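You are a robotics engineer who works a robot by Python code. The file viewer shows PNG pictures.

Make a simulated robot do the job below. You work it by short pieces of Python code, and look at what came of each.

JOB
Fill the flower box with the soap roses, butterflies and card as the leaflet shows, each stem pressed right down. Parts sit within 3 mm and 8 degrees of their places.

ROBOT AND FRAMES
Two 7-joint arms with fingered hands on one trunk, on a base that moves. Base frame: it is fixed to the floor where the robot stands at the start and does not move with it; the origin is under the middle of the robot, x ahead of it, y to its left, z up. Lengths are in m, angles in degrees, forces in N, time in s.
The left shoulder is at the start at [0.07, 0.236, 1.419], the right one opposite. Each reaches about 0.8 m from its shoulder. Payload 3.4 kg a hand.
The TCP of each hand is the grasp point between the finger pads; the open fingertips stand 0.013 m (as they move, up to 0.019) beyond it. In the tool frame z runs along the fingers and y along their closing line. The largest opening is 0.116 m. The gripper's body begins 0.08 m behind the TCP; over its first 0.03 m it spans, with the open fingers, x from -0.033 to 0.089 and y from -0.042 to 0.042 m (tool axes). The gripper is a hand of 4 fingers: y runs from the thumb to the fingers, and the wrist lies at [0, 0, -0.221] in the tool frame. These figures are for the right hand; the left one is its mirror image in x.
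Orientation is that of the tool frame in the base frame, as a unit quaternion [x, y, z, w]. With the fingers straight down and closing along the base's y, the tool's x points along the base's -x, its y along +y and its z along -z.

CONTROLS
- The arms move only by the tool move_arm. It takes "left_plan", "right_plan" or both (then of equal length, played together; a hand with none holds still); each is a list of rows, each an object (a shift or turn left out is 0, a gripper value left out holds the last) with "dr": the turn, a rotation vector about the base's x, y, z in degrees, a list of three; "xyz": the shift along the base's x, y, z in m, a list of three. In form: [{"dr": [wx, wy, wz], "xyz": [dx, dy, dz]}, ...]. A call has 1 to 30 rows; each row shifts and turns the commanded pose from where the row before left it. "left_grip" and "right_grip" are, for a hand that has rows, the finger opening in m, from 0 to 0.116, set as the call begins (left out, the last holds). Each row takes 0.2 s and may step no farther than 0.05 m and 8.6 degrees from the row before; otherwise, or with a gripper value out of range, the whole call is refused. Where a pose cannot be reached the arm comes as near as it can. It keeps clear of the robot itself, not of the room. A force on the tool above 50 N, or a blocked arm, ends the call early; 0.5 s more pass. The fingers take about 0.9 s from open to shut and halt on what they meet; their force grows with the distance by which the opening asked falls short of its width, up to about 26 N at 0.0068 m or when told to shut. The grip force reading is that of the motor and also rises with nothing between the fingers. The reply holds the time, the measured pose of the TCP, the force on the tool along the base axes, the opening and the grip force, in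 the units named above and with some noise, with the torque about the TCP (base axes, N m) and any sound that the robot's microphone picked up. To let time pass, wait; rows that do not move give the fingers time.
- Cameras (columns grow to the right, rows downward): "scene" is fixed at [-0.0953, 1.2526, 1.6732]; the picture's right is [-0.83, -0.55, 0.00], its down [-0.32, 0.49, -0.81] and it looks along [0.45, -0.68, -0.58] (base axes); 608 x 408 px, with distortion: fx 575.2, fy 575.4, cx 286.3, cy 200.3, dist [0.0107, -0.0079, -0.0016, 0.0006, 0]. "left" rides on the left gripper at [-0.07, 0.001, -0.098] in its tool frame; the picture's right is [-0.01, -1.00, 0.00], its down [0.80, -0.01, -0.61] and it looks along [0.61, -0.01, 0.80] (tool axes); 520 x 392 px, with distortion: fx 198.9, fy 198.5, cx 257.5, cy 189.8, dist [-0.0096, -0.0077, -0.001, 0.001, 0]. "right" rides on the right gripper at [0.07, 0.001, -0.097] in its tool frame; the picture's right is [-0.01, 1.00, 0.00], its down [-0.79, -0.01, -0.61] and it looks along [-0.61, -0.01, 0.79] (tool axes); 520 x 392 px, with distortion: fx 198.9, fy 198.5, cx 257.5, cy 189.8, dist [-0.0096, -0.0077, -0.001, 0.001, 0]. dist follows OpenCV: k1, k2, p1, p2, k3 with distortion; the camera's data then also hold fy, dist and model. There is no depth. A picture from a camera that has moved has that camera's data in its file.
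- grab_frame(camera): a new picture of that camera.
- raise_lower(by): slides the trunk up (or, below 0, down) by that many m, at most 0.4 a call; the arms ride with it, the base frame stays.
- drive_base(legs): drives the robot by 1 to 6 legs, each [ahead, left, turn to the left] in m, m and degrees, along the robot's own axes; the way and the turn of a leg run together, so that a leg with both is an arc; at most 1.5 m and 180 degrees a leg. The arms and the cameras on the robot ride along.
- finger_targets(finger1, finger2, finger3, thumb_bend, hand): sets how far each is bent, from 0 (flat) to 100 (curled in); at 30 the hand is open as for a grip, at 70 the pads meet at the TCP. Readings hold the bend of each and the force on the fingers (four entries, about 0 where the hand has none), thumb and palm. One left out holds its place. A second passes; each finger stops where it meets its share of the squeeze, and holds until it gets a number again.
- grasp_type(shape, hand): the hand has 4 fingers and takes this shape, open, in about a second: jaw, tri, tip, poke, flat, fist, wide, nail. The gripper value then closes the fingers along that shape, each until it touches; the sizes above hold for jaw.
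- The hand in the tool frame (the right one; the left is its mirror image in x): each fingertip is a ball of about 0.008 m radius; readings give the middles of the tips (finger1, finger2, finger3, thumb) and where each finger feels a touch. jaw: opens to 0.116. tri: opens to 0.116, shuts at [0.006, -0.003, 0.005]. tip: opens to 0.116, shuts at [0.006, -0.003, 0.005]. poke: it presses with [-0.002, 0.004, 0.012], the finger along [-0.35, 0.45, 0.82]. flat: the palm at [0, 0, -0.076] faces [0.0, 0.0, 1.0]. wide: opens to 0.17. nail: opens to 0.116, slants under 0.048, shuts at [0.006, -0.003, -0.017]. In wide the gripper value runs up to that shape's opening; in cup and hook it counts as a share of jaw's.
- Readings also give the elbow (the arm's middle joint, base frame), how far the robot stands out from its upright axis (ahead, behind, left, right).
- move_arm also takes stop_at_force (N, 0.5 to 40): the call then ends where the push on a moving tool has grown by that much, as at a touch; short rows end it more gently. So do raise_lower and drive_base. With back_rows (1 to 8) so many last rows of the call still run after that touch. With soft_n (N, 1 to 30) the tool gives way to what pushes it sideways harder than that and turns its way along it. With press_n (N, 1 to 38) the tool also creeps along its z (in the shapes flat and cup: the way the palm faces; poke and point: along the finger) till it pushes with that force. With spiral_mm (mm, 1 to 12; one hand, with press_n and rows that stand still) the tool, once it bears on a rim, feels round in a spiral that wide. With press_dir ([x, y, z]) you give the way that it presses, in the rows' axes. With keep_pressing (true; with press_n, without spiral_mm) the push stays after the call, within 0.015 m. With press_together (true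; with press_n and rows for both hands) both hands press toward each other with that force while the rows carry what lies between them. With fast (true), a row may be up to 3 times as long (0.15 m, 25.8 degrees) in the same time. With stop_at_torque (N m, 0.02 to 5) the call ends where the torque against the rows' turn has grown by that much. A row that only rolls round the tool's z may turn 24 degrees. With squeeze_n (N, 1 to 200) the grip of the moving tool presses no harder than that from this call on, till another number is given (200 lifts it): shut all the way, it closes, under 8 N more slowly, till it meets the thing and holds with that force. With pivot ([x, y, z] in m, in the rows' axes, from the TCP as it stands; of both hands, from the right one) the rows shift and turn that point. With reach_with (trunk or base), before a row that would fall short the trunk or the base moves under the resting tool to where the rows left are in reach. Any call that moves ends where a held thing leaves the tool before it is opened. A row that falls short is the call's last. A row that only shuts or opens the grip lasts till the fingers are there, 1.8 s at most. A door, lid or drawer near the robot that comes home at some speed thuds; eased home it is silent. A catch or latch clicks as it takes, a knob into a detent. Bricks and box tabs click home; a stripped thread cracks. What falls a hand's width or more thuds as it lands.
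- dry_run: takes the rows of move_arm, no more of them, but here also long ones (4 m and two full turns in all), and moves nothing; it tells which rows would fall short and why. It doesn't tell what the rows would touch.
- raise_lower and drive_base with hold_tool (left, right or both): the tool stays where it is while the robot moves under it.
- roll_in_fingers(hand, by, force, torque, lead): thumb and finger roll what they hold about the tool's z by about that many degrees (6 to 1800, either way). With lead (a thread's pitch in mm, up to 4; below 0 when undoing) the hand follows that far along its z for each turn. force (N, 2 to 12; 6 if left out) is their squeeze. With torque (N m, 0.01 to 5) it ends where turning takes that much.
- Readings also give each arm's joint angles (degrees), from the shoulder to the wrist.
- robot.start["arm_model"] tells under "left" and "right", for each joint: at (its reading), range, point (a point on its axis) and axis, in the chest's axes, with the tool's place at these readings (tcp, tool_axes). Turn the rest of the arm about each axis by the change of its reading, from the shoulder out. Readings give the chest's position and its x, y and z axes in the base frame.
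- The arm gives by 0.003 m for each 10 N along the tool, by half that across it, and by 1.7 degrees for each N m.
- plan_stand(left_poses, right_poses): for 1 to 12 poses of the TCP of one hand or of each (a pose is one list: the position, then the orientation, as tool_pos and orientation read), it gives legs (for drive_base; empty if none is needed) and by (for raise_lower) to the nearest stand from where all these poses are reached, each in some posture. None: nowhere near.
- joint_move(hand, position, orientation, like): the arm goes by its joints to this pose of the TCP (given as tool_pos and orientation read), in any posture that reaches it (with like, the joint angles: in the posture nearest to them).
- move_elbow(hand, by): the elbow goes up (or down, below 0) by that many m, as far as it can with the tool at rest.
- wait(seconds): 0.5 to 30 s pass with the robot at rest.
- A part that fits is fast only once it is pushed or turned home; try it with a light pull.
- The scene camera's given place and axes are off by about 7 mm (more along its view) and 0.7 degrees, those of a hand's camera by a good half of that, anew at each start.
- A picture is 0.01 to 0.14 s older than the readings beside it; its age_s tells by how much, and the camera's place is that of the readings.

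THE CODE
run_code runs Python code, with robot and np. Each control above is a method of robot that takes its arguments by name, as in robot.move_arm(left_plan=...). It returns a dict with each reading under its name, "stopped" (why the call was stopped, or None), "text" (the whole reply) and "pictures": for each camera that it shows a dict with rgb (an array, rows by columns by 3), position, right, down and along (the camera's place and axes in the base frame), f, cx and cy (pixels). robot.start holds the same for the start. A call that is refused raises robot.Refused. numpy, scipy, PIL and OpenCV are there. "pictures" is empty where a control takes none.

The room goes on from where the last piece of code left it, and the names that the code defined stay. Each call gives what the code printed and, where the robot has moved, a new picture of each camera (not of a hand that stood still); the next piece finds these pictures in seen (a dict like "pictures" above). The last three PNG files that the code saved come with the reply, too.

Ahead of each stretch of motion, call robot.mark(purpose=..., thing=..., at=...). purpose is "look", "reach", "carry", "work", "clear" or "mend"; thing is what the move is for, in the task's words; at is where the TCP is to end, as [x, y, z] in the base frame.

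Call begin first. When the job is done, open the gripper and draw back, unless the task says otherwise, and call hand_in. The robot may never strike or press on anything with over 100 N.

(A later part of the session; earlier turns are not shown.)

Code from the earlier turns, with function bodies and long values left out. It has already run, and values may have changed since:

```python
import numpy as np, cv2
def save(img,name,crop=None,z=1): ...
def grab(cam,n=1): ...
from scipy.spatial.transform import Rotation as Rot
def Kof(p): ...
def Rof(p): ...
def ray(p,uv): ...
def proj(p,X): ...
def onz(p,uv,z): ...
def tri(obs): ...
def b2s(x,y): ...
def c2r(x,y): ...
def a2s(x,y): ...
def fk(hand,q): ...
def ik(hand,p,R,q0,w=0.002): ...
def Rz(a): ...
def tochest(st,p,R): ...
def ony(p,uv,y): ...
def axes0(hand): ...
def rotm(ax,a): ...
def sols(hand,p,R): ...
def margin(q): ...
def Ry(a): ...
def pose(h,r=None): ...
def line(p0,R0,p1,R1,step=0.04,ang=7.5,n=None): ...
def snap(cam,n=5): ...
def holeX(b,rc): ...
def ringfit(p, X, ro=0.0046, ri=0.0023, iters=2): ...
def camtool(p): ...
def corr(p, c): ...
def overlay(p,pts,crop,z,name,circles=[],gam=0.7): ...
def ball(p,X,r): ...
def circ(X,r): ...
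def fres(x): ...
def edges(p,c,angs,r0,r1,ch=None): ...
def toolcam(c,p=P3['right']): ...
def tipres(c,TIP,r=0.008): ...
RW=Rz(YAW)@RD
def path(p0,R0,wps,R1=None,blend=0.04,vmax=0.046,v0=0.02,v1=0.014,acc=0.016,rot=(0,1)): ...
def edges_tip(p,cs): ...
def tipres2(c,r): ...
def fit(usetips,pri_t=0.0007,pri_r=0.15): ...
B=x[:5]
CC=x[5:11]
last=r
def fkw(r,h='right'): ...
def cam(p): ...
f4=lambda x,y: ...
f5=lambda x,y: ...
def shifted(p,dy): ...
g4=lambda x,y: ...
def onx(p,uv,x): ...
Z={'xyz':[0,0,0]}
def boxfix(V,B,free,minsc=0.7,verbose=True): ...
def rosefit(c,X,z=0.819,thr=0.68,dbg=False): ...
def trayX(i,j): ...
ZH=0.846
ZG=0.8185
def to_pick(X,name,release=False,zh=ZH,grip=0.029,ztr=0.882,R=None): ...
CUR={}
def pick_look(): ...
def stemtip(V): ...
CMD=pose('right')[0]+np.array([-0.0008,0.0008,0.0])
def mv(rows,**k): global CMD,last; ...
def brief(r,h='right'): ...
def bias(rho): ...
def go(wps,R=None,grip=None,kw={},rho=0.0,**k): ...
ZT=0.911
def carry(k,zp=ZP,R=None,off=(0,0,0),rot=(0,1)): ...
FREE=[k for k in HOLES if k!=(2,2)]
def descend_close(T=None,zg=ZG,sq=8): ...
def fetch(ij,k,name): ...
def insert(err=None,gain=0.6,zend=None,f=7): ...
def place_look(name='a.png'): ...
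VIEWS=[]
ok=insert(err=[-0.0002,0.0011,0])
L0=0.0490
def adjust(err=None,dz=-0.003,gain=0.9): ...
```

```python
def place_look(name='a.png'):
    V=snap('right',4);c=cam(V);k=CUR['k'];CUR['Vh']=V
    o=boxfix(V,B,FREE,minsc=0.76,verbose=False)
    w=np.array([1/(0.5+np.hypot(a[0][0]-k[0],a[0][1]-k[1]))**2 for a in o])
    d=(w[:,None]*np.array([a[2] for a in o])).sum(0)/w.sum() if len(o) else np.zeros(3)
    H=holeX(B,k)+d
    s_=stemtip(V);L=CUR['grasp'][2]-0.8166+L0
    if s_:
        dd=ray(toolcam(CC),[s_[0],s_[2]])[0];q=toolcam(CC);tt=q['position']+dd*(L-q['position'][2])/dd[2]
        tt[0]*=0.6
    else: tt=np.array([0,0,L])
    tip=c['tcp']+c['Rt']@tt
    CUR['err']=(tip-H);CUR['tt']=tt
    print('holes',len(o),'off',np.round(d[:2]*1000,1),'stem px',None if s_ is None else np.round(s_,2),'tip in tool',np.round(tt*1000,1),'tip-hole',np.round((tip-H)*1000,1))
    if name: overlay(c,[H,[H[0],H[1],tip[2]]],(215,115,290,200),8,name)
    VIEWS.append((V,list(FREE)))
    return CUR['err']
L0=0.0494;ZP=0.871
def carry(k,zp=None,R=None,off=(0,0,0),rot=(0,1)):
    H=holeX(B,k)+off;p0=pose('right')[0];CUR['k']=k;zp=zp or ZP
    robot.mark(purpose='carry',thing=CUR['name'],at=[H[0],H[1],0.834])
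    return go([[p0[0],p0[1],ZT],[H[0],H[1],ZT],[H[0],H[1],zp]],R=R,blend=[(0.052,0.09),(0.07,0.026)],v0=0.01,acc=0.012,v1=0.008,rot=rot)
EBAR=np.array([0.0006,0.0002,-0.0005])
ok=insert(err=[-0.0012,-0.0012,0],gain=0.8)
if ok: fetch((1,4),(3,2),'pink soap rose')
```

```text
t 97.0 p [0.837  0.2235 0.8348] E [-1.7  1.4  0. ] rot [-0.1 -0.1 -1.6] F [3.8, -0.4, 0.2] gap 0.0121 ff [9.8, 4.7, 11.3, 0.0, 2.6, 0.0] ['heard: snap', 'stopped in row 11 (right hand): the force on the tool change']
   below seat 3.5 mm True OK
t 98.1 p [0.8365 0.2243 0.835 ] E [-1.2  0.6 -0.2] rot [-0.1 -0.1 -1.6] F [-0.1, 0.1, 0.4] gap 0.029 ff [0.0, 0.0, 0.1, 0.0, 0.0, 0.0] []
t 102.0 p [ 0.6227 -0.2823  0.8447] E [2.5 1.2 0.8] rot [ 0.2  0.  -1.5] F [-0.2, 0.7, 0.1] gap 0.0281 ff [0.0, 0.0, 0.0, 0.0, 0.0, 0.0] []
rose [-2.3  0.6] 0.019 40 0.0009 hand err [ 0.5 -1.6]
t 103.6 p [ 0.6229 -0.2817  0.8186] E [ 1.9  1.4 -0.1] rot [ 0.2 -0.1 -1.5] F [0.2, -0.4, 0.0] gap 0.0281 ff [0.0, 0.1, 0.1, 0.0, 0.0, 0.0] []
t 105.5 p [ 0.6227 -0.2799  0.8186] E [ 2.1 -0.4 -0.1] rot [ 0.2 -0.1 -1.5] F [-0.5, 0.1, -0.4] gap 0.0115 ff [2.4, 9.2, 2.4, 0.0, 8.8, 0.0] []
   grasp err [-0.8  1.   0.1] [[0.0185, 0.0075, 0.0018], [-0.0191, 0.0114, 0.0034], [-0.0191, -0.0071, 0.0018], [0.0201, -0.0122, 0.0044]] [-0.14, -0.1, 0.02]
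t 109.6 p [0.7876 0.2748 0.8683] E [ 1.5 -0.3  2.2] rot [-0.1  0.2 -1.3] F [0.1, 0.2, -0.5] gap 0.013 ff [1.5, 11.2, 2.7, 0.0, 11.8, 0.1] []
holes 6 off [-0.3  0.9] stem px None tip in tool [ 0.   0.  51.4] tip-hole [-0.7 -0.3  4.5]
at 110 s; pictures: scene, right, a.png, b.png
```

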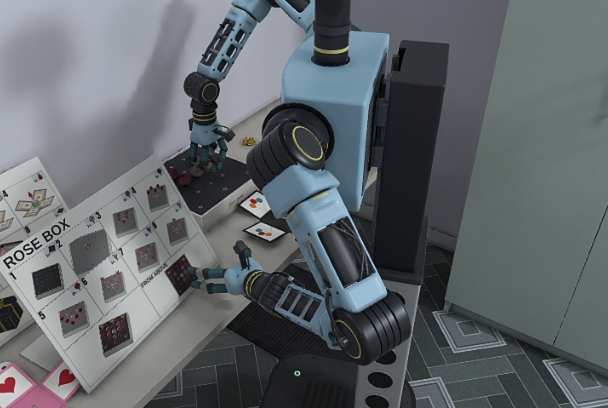

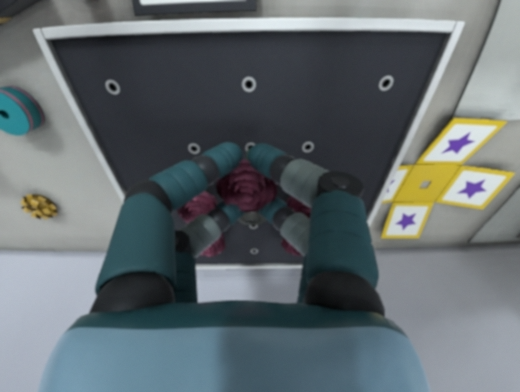

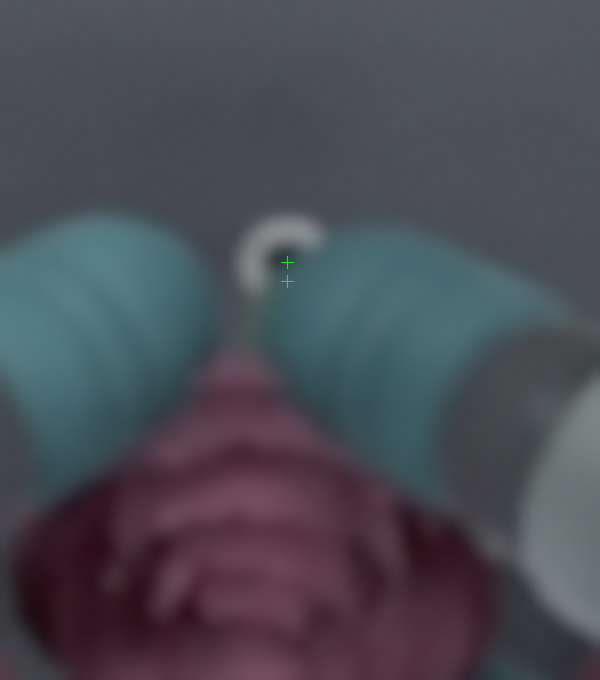

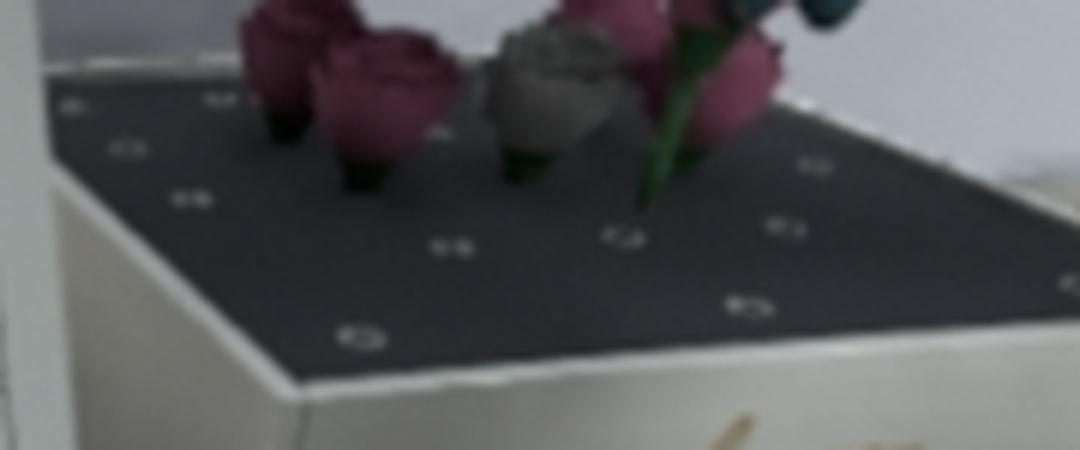

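```python
GRIP=0.006
def descend_close(T=None,zg=ZG,sq=8):
    if T is None: T=0.7*(CUR['fit']+[0.001,0,0])+0.3*CUR['X']
    p0,R0=pose('right');d=np.array([T[0],T[1],zg])-p0+bias(0.5)
    rv=np.degrees(Rot.from_matrix(RW@R0.T).as_rotvec()); rv=rv*(np.abs(rv)>0.4)
    rows=[{'xyz':[d[0],d[1],d[2]*0.25],'dr':rv.tolist()}]+[{'xyz':[0,0,d[2]*0.25]}]*3
    r=mv(rows,stop_at_force=4)
    if r['stopped']: raise Exception('touch on descent')
    r=mv([Z],right_grip=GRIP,squeeze_n=sq)
    CUR['grasp']=pose('right')[0];CUR['gerr']=CUR['grasp']-[T[0],T[1],zg];print('   grasp err',np.round(CUR['gerr']*1000,1),r['right_fingertips'],r.get('right_mean force'),r['right_grip_force'])
    ff=r['right_finger forces']
    if sum(ff)<8: raise Exception('no grip')
    return r
ok=insert(err=[-0.0008,-0.0019,0],gain=0.85)
if ok: fetch((2,0),(0,1),'red soap rose')
```

```text
t 112.4 p [0.7885 0.2759 0.8331] E [1.3 0.2 0. ] rot [-0.1  0.2 -1.3] F [-2.0, -1.2, 0.6] gap 0.0124 ff [1.2, 10.6, 2.3, 0.0, 13.0, 0.0] ['heard: snap', 'stopped in row 11 (right hand): the force on the tool change']
   below seat 4.5 mm True OK
t 114.4 p [0.789  0.2763 0.833 ] E [ 0.8 -0.2  0.1] rot [ 0.   0.1 -1.3] F [0.2, -0.3, 0.5] gap 0.029 ff [0.1, 0.0, 0.0, 0.0, 0.1, 0.0] []
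t 118.1 p [ 0.5769 -0.069   0.8454] E [0.8 1.2 0.1] rot [ 0.   0.1 -1.3] F [-0.3, -0.1, 0.1] gap 0.029 ff [0.0, 0.0, 0.0, 0.0, 0.1, 0.0] []
rose [-0.1 -0.3] 0.0191 38 0.0008 hand err [-0.2 -0.7]
t 119.6 p [ 0.5791 -0.0693  0.8181] E [-0.6  1.7  0.2] rot [ 0.2  0.1 -1.5] F [-0.1, -0.2, 0.2] gap 0.029 ff [0.0, 0.0, 0.0, 0.0, 0.0, 0.0] []
t 121.0 p [ 0.5792 -0.0693  0.8183] E [-0.7  1.7  0. ] rot [ 0.1  0.1 -1.5] F [0.6, -0.7, 0.1] gap 0.0157 ff [3.8, 3.3, 3.6, 0.0, 3.3, 0.0] []
   grasp err [ 1.4 -1.1 -0.2] [[0.019, 0.0135, 0.0046], [-0.0196, 0.0149, 0.0047], [-0.0191, -0.0136, 0.0041], [0.0194, -0.0136, 0.0039]] [0.0, -0.1, -0.14] 5.7
t 126.6 p [0.9355 0.3197 0.8698] E [1.8 0.1 0.7] rot [-0.2  0.  -1.8] F [0.1, 1.0, -1.1] gap 0.0158 ff [4.0, 5.4, 5.6, 0.1, 5.4, 0.0] []
holes 7 off [-0.   0.1] stem px [248.21 151.64 148.3    0.15] tip in tool [ 0.4 -1.4 51.1] tip-hole [-1.6 -1.5  6.3]
at 127 s; pictures: scene, right, a.png, b.png
```

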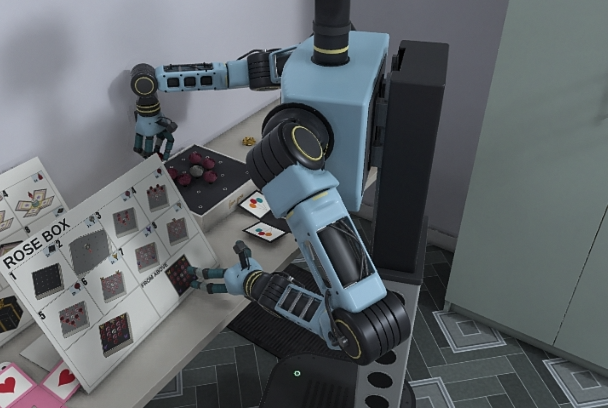

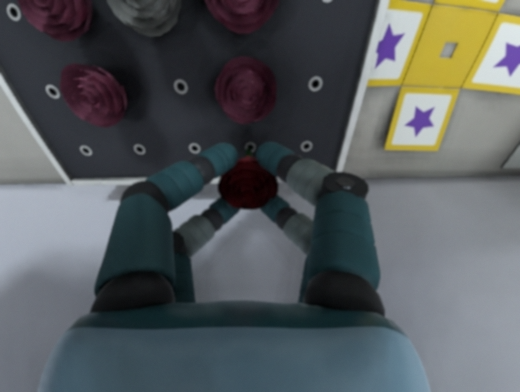

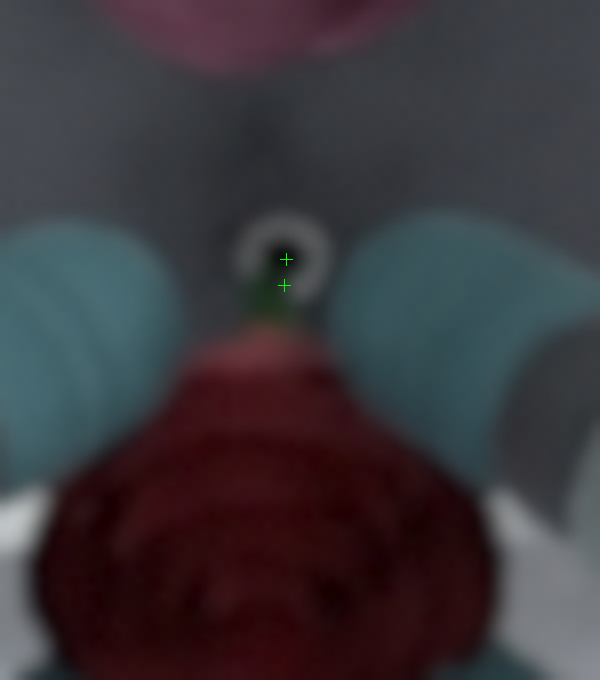

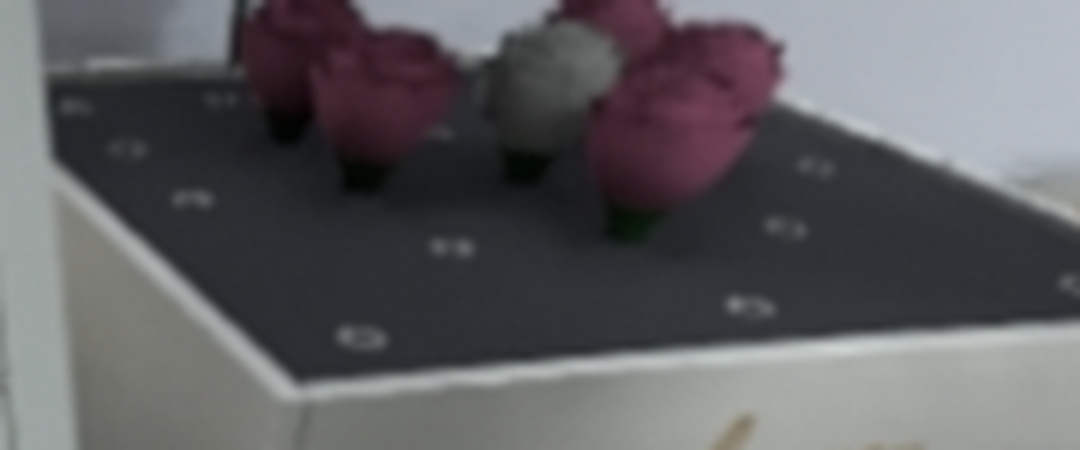

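```python
GRIP=0.005
ok=insert(err=[-0.0013,-0.0015,0],gain=0.75)
if ok: fetch((2,1),(0,3),'red soap rose')
```

```text
t 129.5 p [0.9368 0.3191 0.8349] E [1.5 1.8 0. ] rot [-0.2 -0.1 -1.9] F [0.1, -0.4, 2.1] gap 0.0165 ff [6.1, 7.1, 7.4, 0.0, 6.9, 0.0] ['heard: snap', 'stopped in row 12 (right hand): the force on the tool change']
   below seat 2.4 mm True OK
t 130.7 p [0.9375 0.3189 0.8346] E [0.8 2.  0.3] rot [-0.2  0.  -1.8] F [-0.5, 0.2, 0.5] gap 0.0277 ff [0.1, 0.0, 0.0, 0.0, 0.0, 0.0] []
t 135.5 p [ 0.5759 -0.1227  0.845 ] E [0.4 1.9 0.5] rot [ 0.1  0.  -1.4] F [0.4, -0.2, 0.5] gap 0.0273 ff [0.0, 0.0, 0.0, 0.1, 0.0, 0.0] []
rose [-1.3 -0.7] 0.019 38 0.0008 hand err [ 1.4 -1. ]
t 137.0 p [ 0.5749 -0.1214  0.8193] E [ 1.2  0.9 -0.8] rot [ 0.1  0.1 -1.4] F [1.3, 0.4, 0.6] gap 0.0273 ff [0.0, 0.1, 0.0, 0.1, 0.0, 0.0] []
t 138.5 p [ 0.575  -0.1215  0.8194] E [ 1.1  1.  -0.9] rot [ 0.1  0.  -1.4] F [0.0, 0.6, 0.3] gap 0.0125 ff [10.5, 2.3, 10.5, 0.0, 1.4, 0.0] []
   grasp err [-0.6  0.   0.9] [[0.0193, 0.0119, 0.0038], [-0.0192, 0.0075, 0.0014], [-0.0195, -0.0113, 0.0046], [0.0195, -0.0068, 0.0018]] [0.08, -0.17, -0.07] 7.5
t 143.0 p [0.9342 0.2208 0.8701] E [0.6 1.  0.4] rot [ 0.   0.  -1.4] F [0.1, -0.3, 0.0] gap 0.0122 ff [9.6, 3.0, 9.4, 0.0, 2.3, 0.0] []
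holes 6 off [-0.3 -0.3] stem px [250.17 153.08 148.7    0.15] tip in tool [-0.1  0.2 52.2] tip-hole [ 0.4 -0.4  5.5]
at 143 s; pictures: scene, right, a.png, b.png
```

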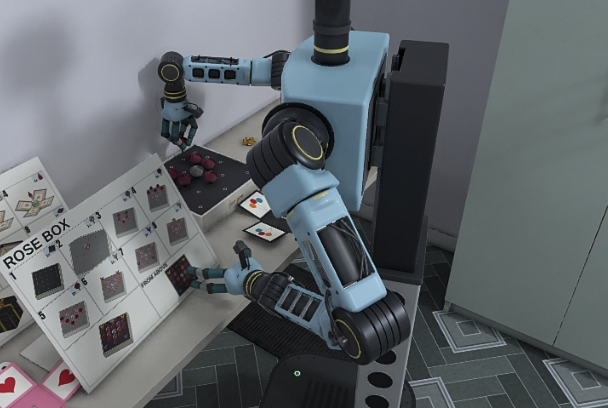

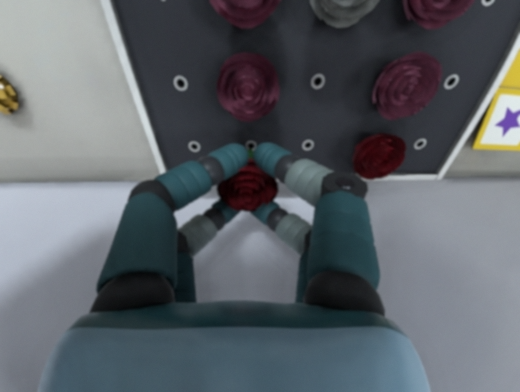

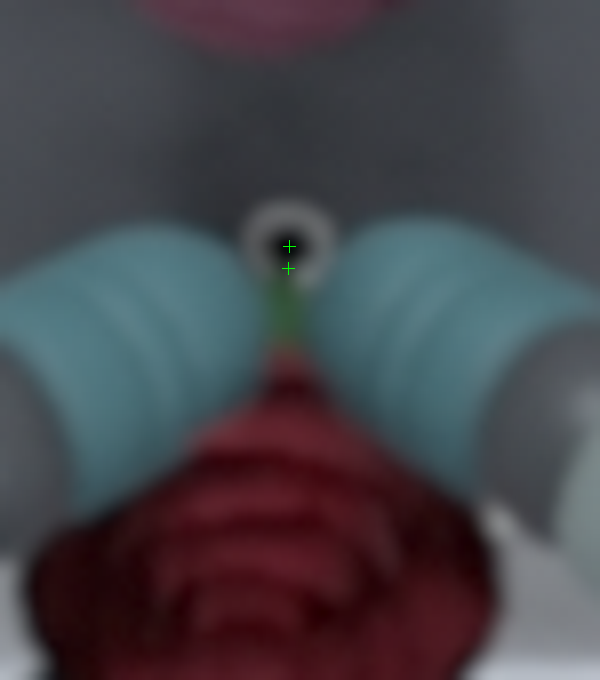

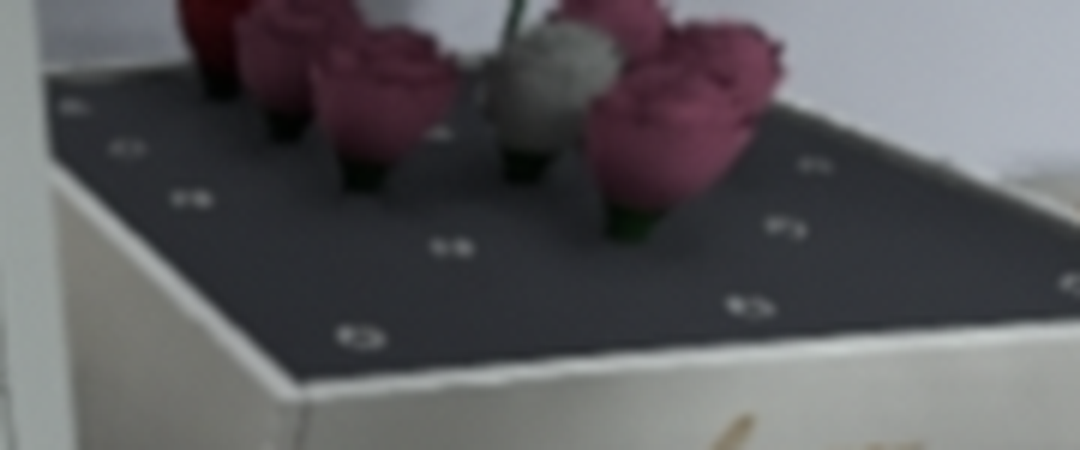

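```python
GRIP=0.006
ok=insert(gain=0.6)
if ok: fetch((2,2),(1,0),'red soap rose')
```

```text
t 145.9 p [0.9347 0.2219 0.833 ] E [-0.1  0.1  0. ] rot [ 0.   0.  -1.4] F [2.5, -1.4, 0.7] gap 0.012 ff [9.8, 3.8, 11.6, 0.1, 2.0, 0.0] ['heard: snap', 'stopped in row 12 (right hand): the force on the tool change']
   below seat 5.4 mm True OK
t 147.1 p [0.9335 0.2214 0.8342] E [ 1.1  0.6 -1.2] rot [ 0.   0.1 -1.4] F [-0.6, -0.5, 0.3] gap 0.0297 ff [0.1, 0.0, 0.1, 0.0, 0.0, 0.1] []
t 151.6 p [ 0.5735 -0.1744  0.846 ] E [ 1.5  0.6 -0.5] rot [ 0.1  0.  -1.4] F [0.1, -0.5, 0.0] gap 0.0294 ff [0.0, 0.1, 0.1, 0.0, 0.1, 0.0] []
rose [-2.3 -0.1] 0.0189 40 0.0009 hand err [ 1.5 -0.3]
t 153.2 p [ 0.5738 -0.1738  0.8182] E [ 0.7  0.2 -0.2] rot [ 0.1  0.  -1.4] F [-0.1, 0.0, 0.5] gap 0.0294 ff [0.1, 0.0, 0.1, 0.0, 0.0, 0.1] []
t 154.4 p [ 0.5733 -0.1736  0.8181] E [ 1.2 -0.  -0.1] rot [ 0.1  0.  -1.4] F [-0.2, 0.0, -0.1] gap 0.0172 ff [4.1, 3.9, 4.0, 0.0, 3.6, 0.0] []
   grasp err [-0.1  0.4 -0.4] [[0.0181, 0.0138, 0.0052], [-0.0184, 0.0123, 0.004], [-0.0191, -0.013, 0.0044], [0.0194, -0.0147, 0.0043]] [-0.1, 0.08, -0.07] 5.6
t 159.7 p [0.889  0.3704 0.8704] E [ 0.6 -0.4  0.1] rot [-0.1 -0.2 -1.8] F [-0.2, -0.1, -0.3] gap 0.0152 ff [8.9, 5.7, 7.0, 0.0, 6.2, 0.0] []
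holes 4 off [-1.8 -0.2] stem px [249.28 152.3  150.3    0.13] tip in tool [-0.6 -0.6 50.9] tip-hole [2.7 0.  7.1]
at 160 s; pictures: scene, right, a.png, b.png
```

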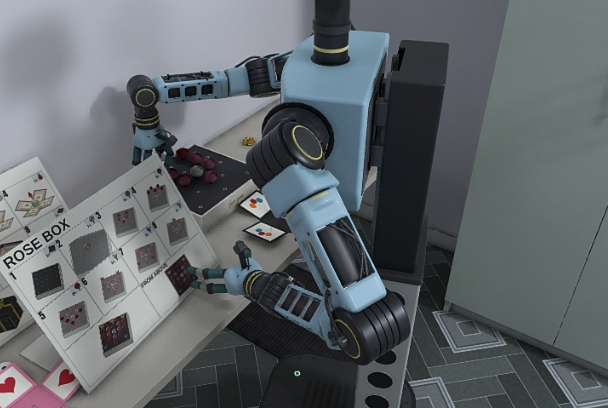

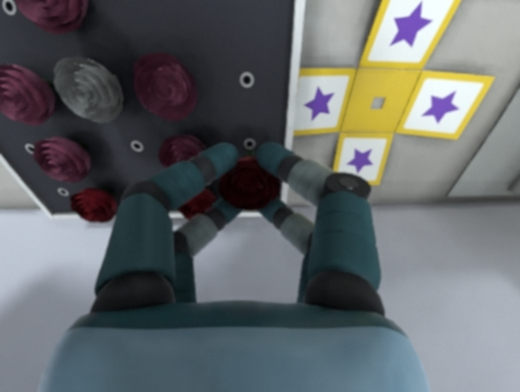

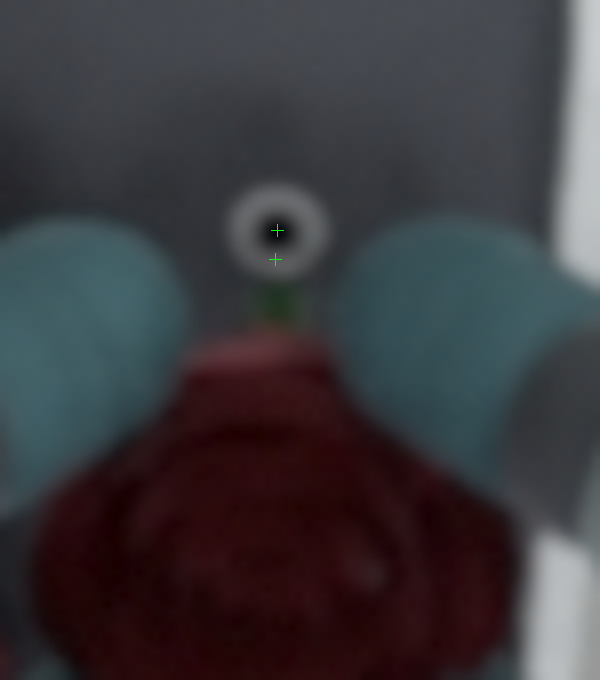

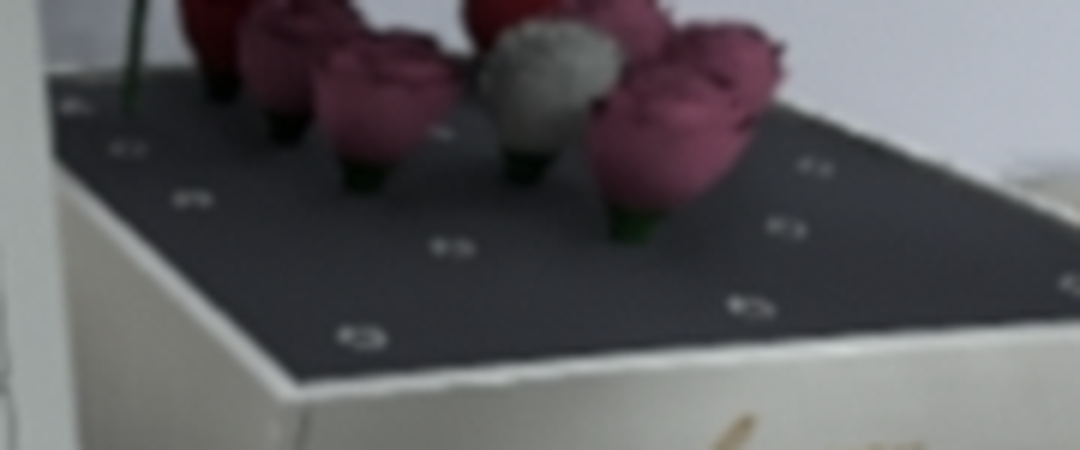

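```python
ok=insert(gain=0.85)
if ok: fetch((2,3),(1,2),'red soap rose')
```

```text
t 162.3 p [0.8878 0.3677 0.8396] E [-0.5  2.3  0. ] rot [ 0.  -0.3 -2.1] F [4.2, 0.5, -2.8] gap 0.0163 ff [9.5, 6.8, 8.2, 0.0, 5.6, 0.1] ['stopped in row 10 (right hand): the force on the tool change']
   below seat -2.5 mm False CHECK
at 162 s; pictures: scene, right
```

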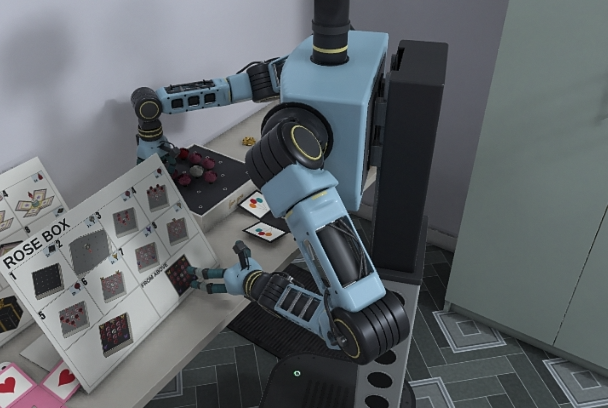

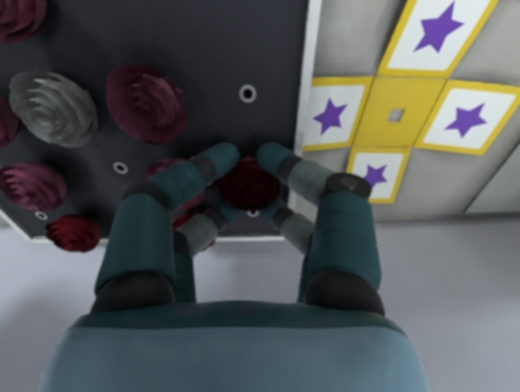

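```python
print(last.get('right_touch'))
def press_on(lat=(0,0),f=10,d=0.011):
    zs=CUR['grasp'][2]-0.7934+0.8124
    r=mv([{'xyz':[lat[0],lat[1],-0.002]}]+[{'xyz':[0,0,-0.003]}]*int(round((d-0.002)/0.003)),stop_at_force=f)
    dz=pose('right')[0][2]-zs;ok=('snap' in r['text']) and dz<0.001
    print('   below seat %.1f mm'%(-dz*1000),'snap' in r['text'],'OK' if ok else 'CHECK')
    if ok and CUR['k'] in FREE: FREE.remove(CUR['k'])
    return ok
ok=press_on((0.001,0),f=12)
save(snap('left',3)['rgb'],'b.png',(270,0,450,75),6)
```

```text
[[0.0142, 0.0099, 0.001], [-0.0149, 0.0103, 0.0029], [-0.0151, -0.0084, 0.002], [0.0137, -0.0086, 0.0022]]
t 163.6 p [0.8882 0.3695 0.8342] E [ 0.1  0.5 -5.6] rot [ 0.  -0.6 -1.9] F [1.0, 0.2, 10.8] gap 0.0165 ff [8.5, 6.9, 9.8, 0.0, 6.6, 0.0] ['heard: snap']
   below seat 2.9 mm True OK
at 164 s; pictures: scene, right, b.png
```

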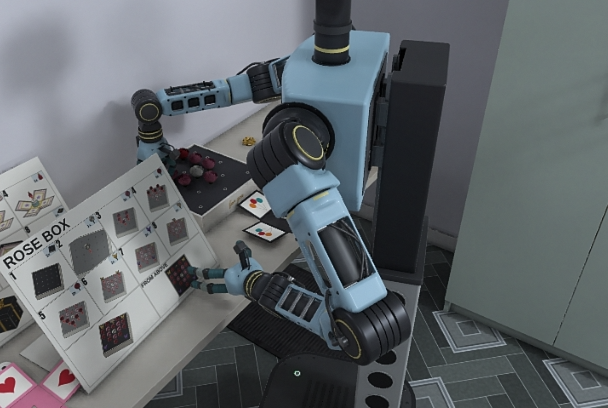

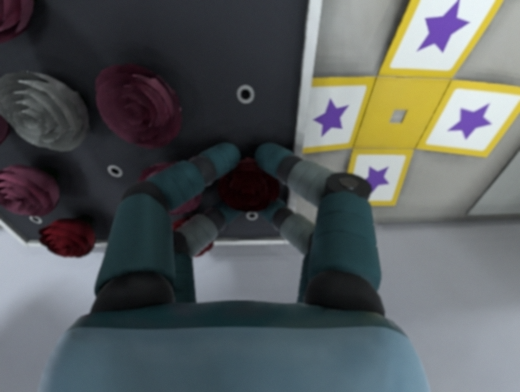

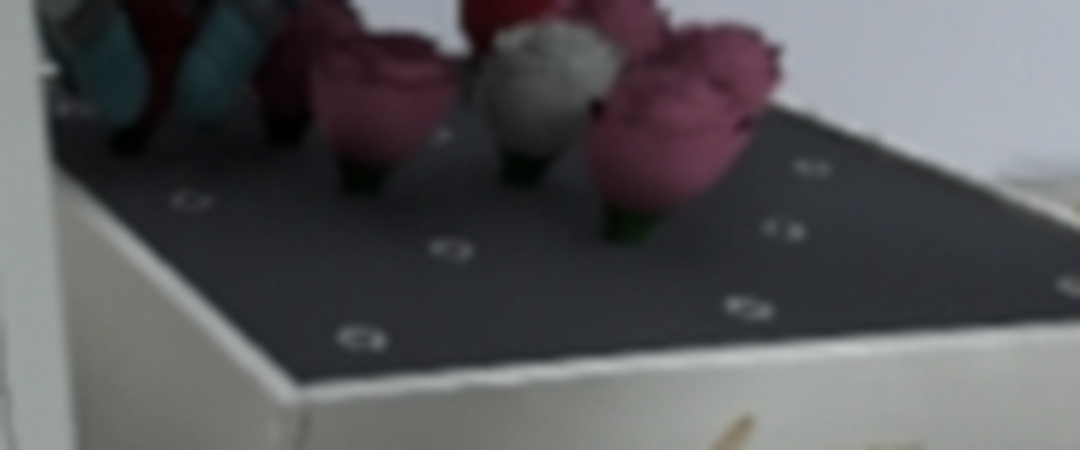

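```python
def to_pick(X,name,release=False,zh=ZH,grip=0.029,ztr=0.882,R=None,rot=(0,1),relgrip=0.028):
    if release:
        p0=pose('right')[0]
        robot.mark(purpose='clear',thing=CUR['name'],at=[p0[0],p0[1],ztr])
        ez=(CMD-p0)[2]
        mv([{'xyz':[0,0,float(-ez) if ez<-0.002 else 0]}],right_grip=relgrip)
    p0,R0=pose('right')
    wps=[[X[0],X[1],ztr],[X[0],X[1],zh]];bl=[(0.09,0.03)]
    if p0[2]<0.865: wps=[[p0[0],p0[1],ztr+0.004]]+wps;bl=[(0.022,0.06)]+bl
    robot.mark(purpose='reach',thing=name,at=[X[0],X[1],ZG])
    CUR.update(name=name,X=np.array(X))
    return go(wps,R=R,grip=None if release else grip,blend=bl,v0=0.014,acc=0.014,v1=0.01,rot=rot)
fetch((2,3),(1,2),'red soap rose')
```

```text
t 164.3 p [0.8866 0.3697 0.8354] E [ 1.7  0.3 -1.2] rot [ 0.  -0.3 -1.9] F [-0.3, 0.5, -0.3] gap 0.0245 ff [0.0, 0.1, 0.1, 0.0, 0.1, 0.1] []
t 169.3 p [ 0.5702 -0.2276  0.8476] E [ 3.4  0.8 -2.1] rot [ 0.1  0.  -1.4] F [-0.1, -0.4, 0.4] gap 0.0273 ff [0.0, 0.1, 0.0, 0.0, 0.0, 0.0] []
rose [-2.   0.1] 0.0191 40 0.001 hand err [-0.8 -0.8]
t 170.9 p [ 0.5735 -0.2258  0.8173] E [ 0.8 -0.6 -0.1] rot [ 0.1  0.1 -1.3] F [0.2, -0.7, -0.5] gap 0.0273 ff [0.0, 0.0, 0.0, 0.0, 0.0, 0.1] []
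t 172.3 p [ 0.5734 -0.226   0.8175] E [ 0.9 -0.4 -0.3] rot [ 0.1  0.  -1.4] F [-0.3, -0.8, -0.5] gap 0.0131 ff [10.6, 2.6, 10.5, 0.0, 1.6, 0.0] []
   grasp err [ 1.1  0.9 -1. ] [[0.0193, 0.0119, 0.0028], [-0.0192, 0.0071, 0.0004], [-0.0195, -0.0119, 0.0042], [0.0192, -0.0079, 0.0013]] [-0.06, 0.06, -0.19] 7.6
t 177.2 p [0.8875 0.2748 0.8704] E [-0.4 -2.8  0.1] rot [-0.5  0.2 -1.6] F [-1.1, 0.1, -0.1] gap 0.013 ff [8.4, 2.5, 8.3, 0.1, 2.0, 0.1] []
holes 3 off [ 0.5 -0. ] stem px [250.18 152.79 148.6    0.14] tip in tool [ 0.5  0.3 50.3] tip-hole [-0.   2.8  7.7]
at 177 s; pictures: scene, right, a.png, b.png
```

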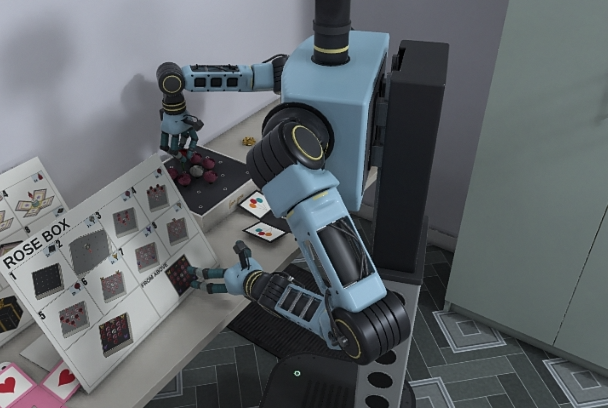

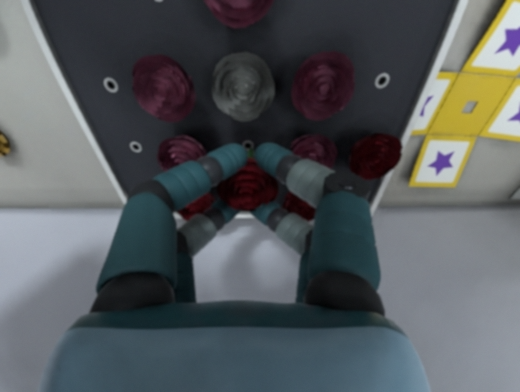

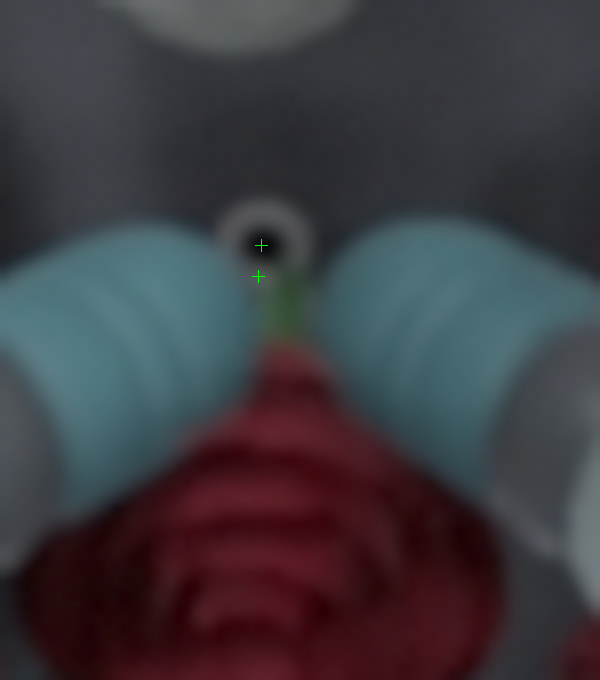

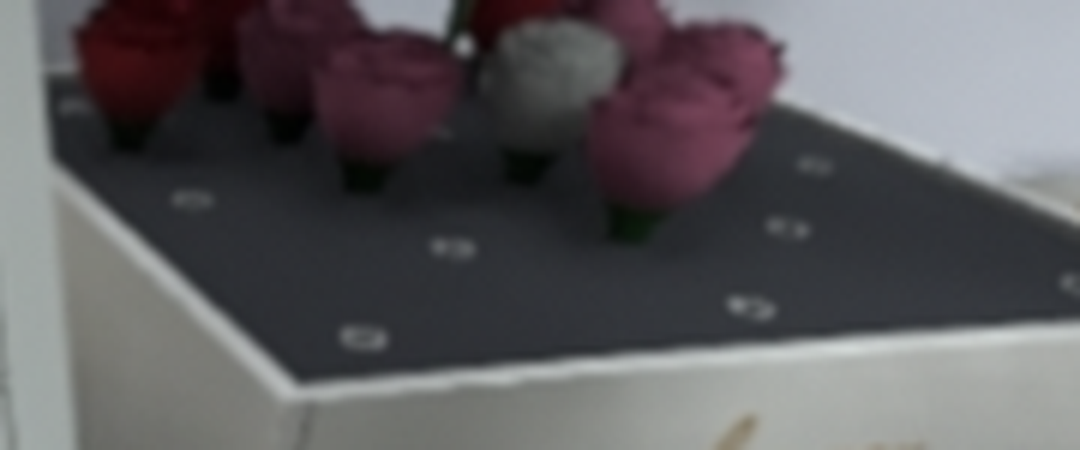

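```python
e=adjust(gain=0.7,dz=-0.003)
ok=False
if np.linalg.norm(e[:2])<0.002: ok=insert(gain=0.6,f=9)
if ok: fetch((2,4),(1,4),'red soap rose')
```

```text
t 178.0 p [0.8857 0.2726 0.8672] E [ 1.4 -2.6  0.3] rot [-0.5  0.2 -1.6] F [0.2, -0.4, -0.1] gap 0.013 ff [8.5, 2.6, 8.2, 0.0, 2.0, 0.0] []
holes 3 off [-1.4  0.8] stem px [250.44 152.46 147.4    0.14] tip in tool [ 1.1  0.5 50.3] tip-hole [-0.6  0.1  4.5]
t 181.0 p [0.8873 0.2709 0.8328] E [ 0.2 -0.9  0. ] rot [-0.6  0.2 -1.6] F [-1.0, 3.0, 2.7] gap 0.0134 ff [11.2, 3.5, 8.5, 0.1, 1.6, 0.0] ['heard: snap', 'stopped in row 11 (right hand): the force on the tool change']
   below seat 3.7 mm True OK
t 182.6 p [0.8874 0.2708 0.8319] E [ 0.1 -0.8  0.9] rot [-0.6  0.3 -1.6] F [-0.7, -0.3, -0.7] gap 0.0286 ff [0.0, 0.1, 0.0, 0.1, 0.0, 0.0] []
t 187.5 p [ 0.5723 -0.2791  0.8442] E [-0.1 -0.7  1.3] rot [ 0.1  0.  -1.5] F [0.1, 0.2, 0.0] gap 0.0286 ff [0.0, 0.1, 0.0, 0.0, 0.0, 0.0] []
rose [-1.6 -0.3] 0.0192 36 0.001 hand err [2.3 1.2]
t 188.9 p [ 0.5732 -0.2804  0.8179] E [-1.8 -0.   1. ] rot [ 0.2 -0.1 -1.5] F [0.9, -0.7, -0.1] gap 0.0286 ff [0.0, 0.0, 0.1, 0.0, 0.0, 0.1] []
t 189.9 p [ 0.5727 -0.2805  0.8178] E [-1.3  0.1  1.1] rot [ 0.1  0.  -1.5] F [-0.4, 0.0, -0.8] gap 0.0122 ff [3.1, 3.6, 3.4, 0.0, 3.2, 0.1] []
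   grasp err [ 1.5 -0.3 -0.7] [[0.0193, 0.0141, 0.0034], [-0.0191, 0.0139, 0.005], [-0.0188, -0.0138, 0.0041], [0.0184, -0.0136, 0.0049]] [-0.32, -0.45, 0.32] 7.8
t 194.8 p [0.8851 0.1721 0.8716] E [-0.5  2.  -1.1] rot [ 0.2 -0.1 -1.4] F [-1.0, -0.5, 0.1] gap 0.0124 ff [7.3, 8.0, 9.5, 0.0, 8.1, 0.1] []
holes 3 off [-0.5 -1. ] stem px [248.7  152.38 148.9    0.15] tip in tool [ 0.2 -1.  50.6] tip-hole [ 1.5 -1.6  8.6]
at 195 s; pictures: scene, right, a.png, b.png
```

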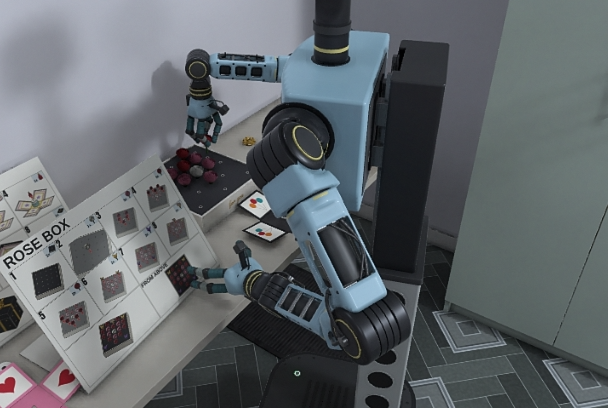

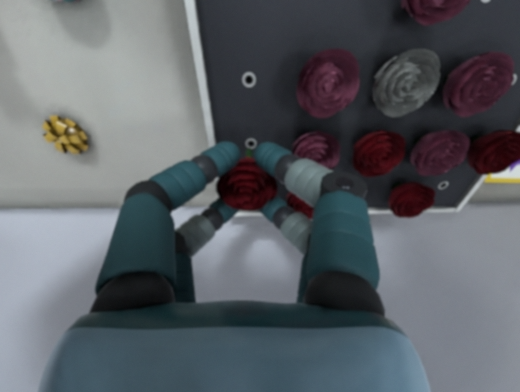

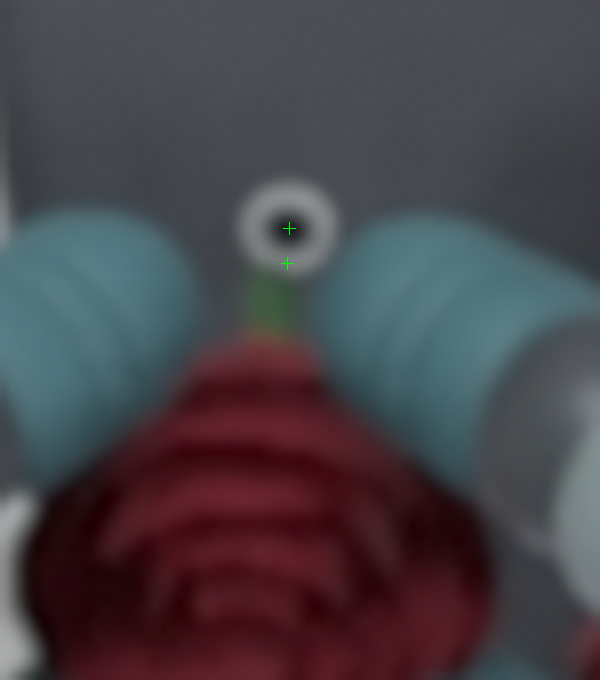

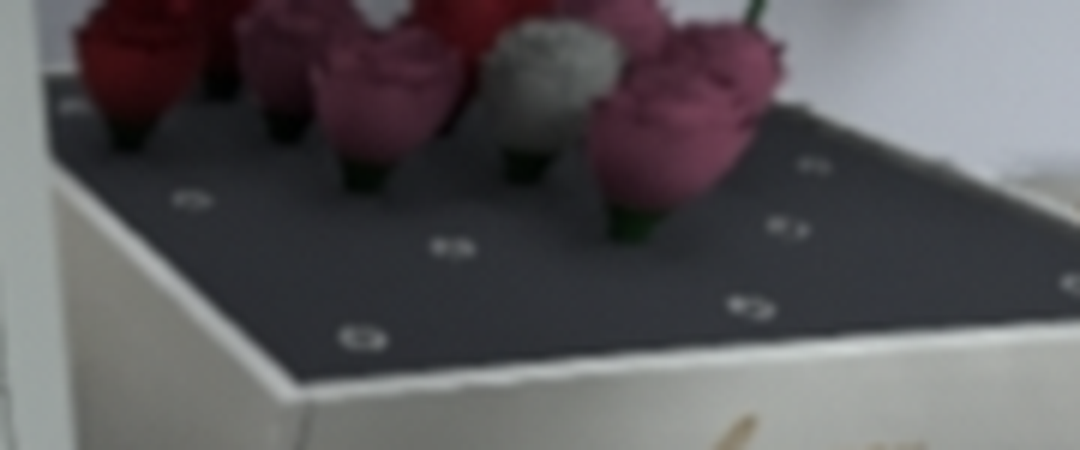

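```python
ok=insert(gain=0.7,f=9)
if ok:
    p0,R0=pose('right');X=trayX(3,0)
    t=robot.dry_run(right_plan=path(p0,R0,[[p0[0],p0[1],0.886],[X[0],X[1],0.882],[X[0],X[1],0.818]],RW))['text'];print(t[:200])
    if t.startswith('every'): fetch((3,0),(2,0),'red soap rose')
```

```text
t 197.7 p [0.8839 0.1754 0.8352] E [-0.3 -0.2  0. ] rot [ 0.3 -0.3 -1.6] F [3.5, 1.1, 1.8] gap 0.0123 ff [7.6, 9.6, 11.2, 0.1, 7.8, 0.1] ['heard: snap', 'stopped in row 12 (right hand): the force on the tool change']
   below seat 1.6 mm True OK
every row is in reach
right fingertips at the last pose, as now bent (base frame): [[0.504, -0.056, 0.813], [0.542, -0.056, 0.813], [0.542, -0.081, 0.813], [0.504, -0.079, 0.814]]
t 199.8 p [0.8834 0.1753 0.8354] E [ 0.2 -0.1 -0.2] rot [ 0.1 -0.3 -1.5] F [-0.2, 0.4, -0.4] gap 0.029 ff [0.1, 0.0, 0.0, 0.1, 0.1, 0.0] []
t 203.2 p [ 0.5202 -0.0682  0.8473] E [ 4.6  1.8 -1.8] rot [ 0.1  0.  -1.1] F [-0.4, 0.6, -0.5] gap 0.0285 ff [0.1, 0.1, 0.0, 0.1, 0.0, 0.0] []
rose [-2.8  0.3] 0.019 38 0.0006 hand err [-1.1 -1.9]
t 205.5 p [ 0.5232 -0.0671  0.8172] E [2.2 1.7 0.1] rot [ 0.1  0.1 -1.1] F [-0.8, -0.8, -0.6] gap 0.0285 ff [0.1, 0.1, 0.0, 0.0, 0.0, 0.0] []
t 206.5 p [ 0.5233 -0.0669  0.8173] E [2.1 1.5 0. ] rot [ 0.1  0.1 -1.3] F [0.4, -0.1, 0.2] gap 0.0137 ff [2.8, 2.2, 3.3, 0.0, 2.0, 0.0] []
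   grasp err [ 0.4 -0.5 -1.2] [[0.0195, 0.015, 0.0041], [-0.0193, 0.0144, 0.0033], [-0.019, -0.0128, 0.0058], [0.018, -0.0142, 0.0032]] [0.1, -0.15, 0.17] 7.8
t 208.3 p [ 0.559  -0.0192  0.9065] E [281.6 390.4 -36. ] rot [ 0.2  0.1 -1.4] F [-0.5, -0.7, -0.1] gap 0.0127 ff [9.1, 2.6, 9.1, 0.0, 1.7, 0.0] ['right hand out of reach, approached as far as the arm can: r']
holes 2 off [-0.6  2.4] stem px [250.37 153.35 150.2    0.12] tip in tool [-0.3  0.4 50.1] tip-hole [-280.1 -392.    44. ]
at 208 s; pictures: scene, right, a.png, b.png
```

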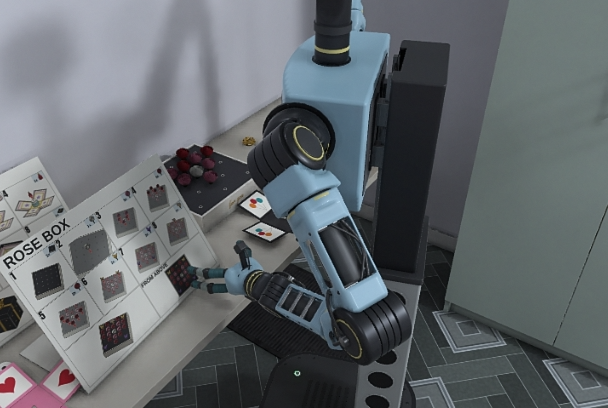

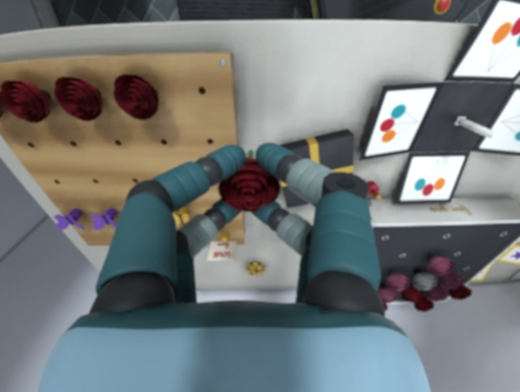

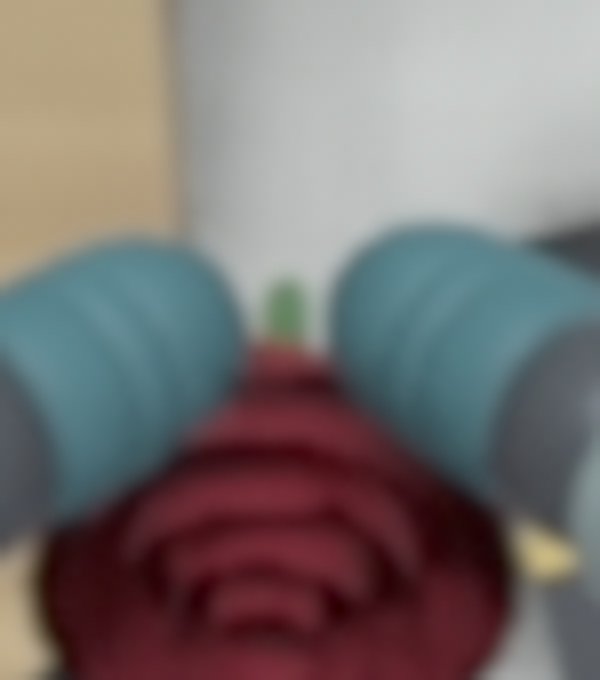

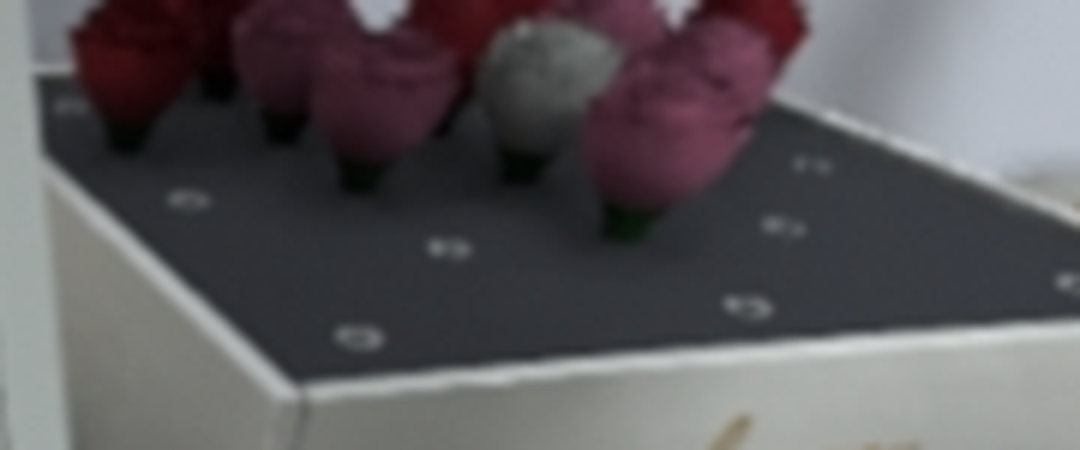

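```python
print([l for l in last['text'].split('\n') if 'reach' in l],last['right_joint angles'],last['chest position'],last['left_tool_pos'])
CMD=pose('right')[0]+EBAR
p0,R0=pose('right');H=holeX(B,(2,0))
wps=[[0.74,0.0,ZT],[H[0],H[1],ZT],[H[0],H[1],ZP]]
rows=path(p0,R0,wps,RW,blend=[(0.16,0.16),(0.07,0.026)],v0=0.014,acc=0.012,v1=0.008)
print(len(rows),robot.dry_run(right_plan=rows)['text'][:300])
```

```text
['right hand out of reach, approached as far as the arm can: row 5 (row 5: joint 2, 4 at its end (1 is at the shoulder); short by 0.023 m and 0.0 degrees)'] [-7.2, 146.7, -79.9, 144.0, 34.8, 2.8, -6.7] [0.3235, 0.3765, 1.2175] [0.5649, 0.5222, 0.8157]
16 right hand would fall short: row 14, 15, 16 (row 14: joint 1, 2 at its end (1 is at the shoulder); short by 0.021 m and 0.0 degrees; another posture of the arm reaches the last pose; with reach_with the robot looks for a place from which the rows are in reach)
right fingertips at the last pose, as n
at 208 s; pictures: scene
```

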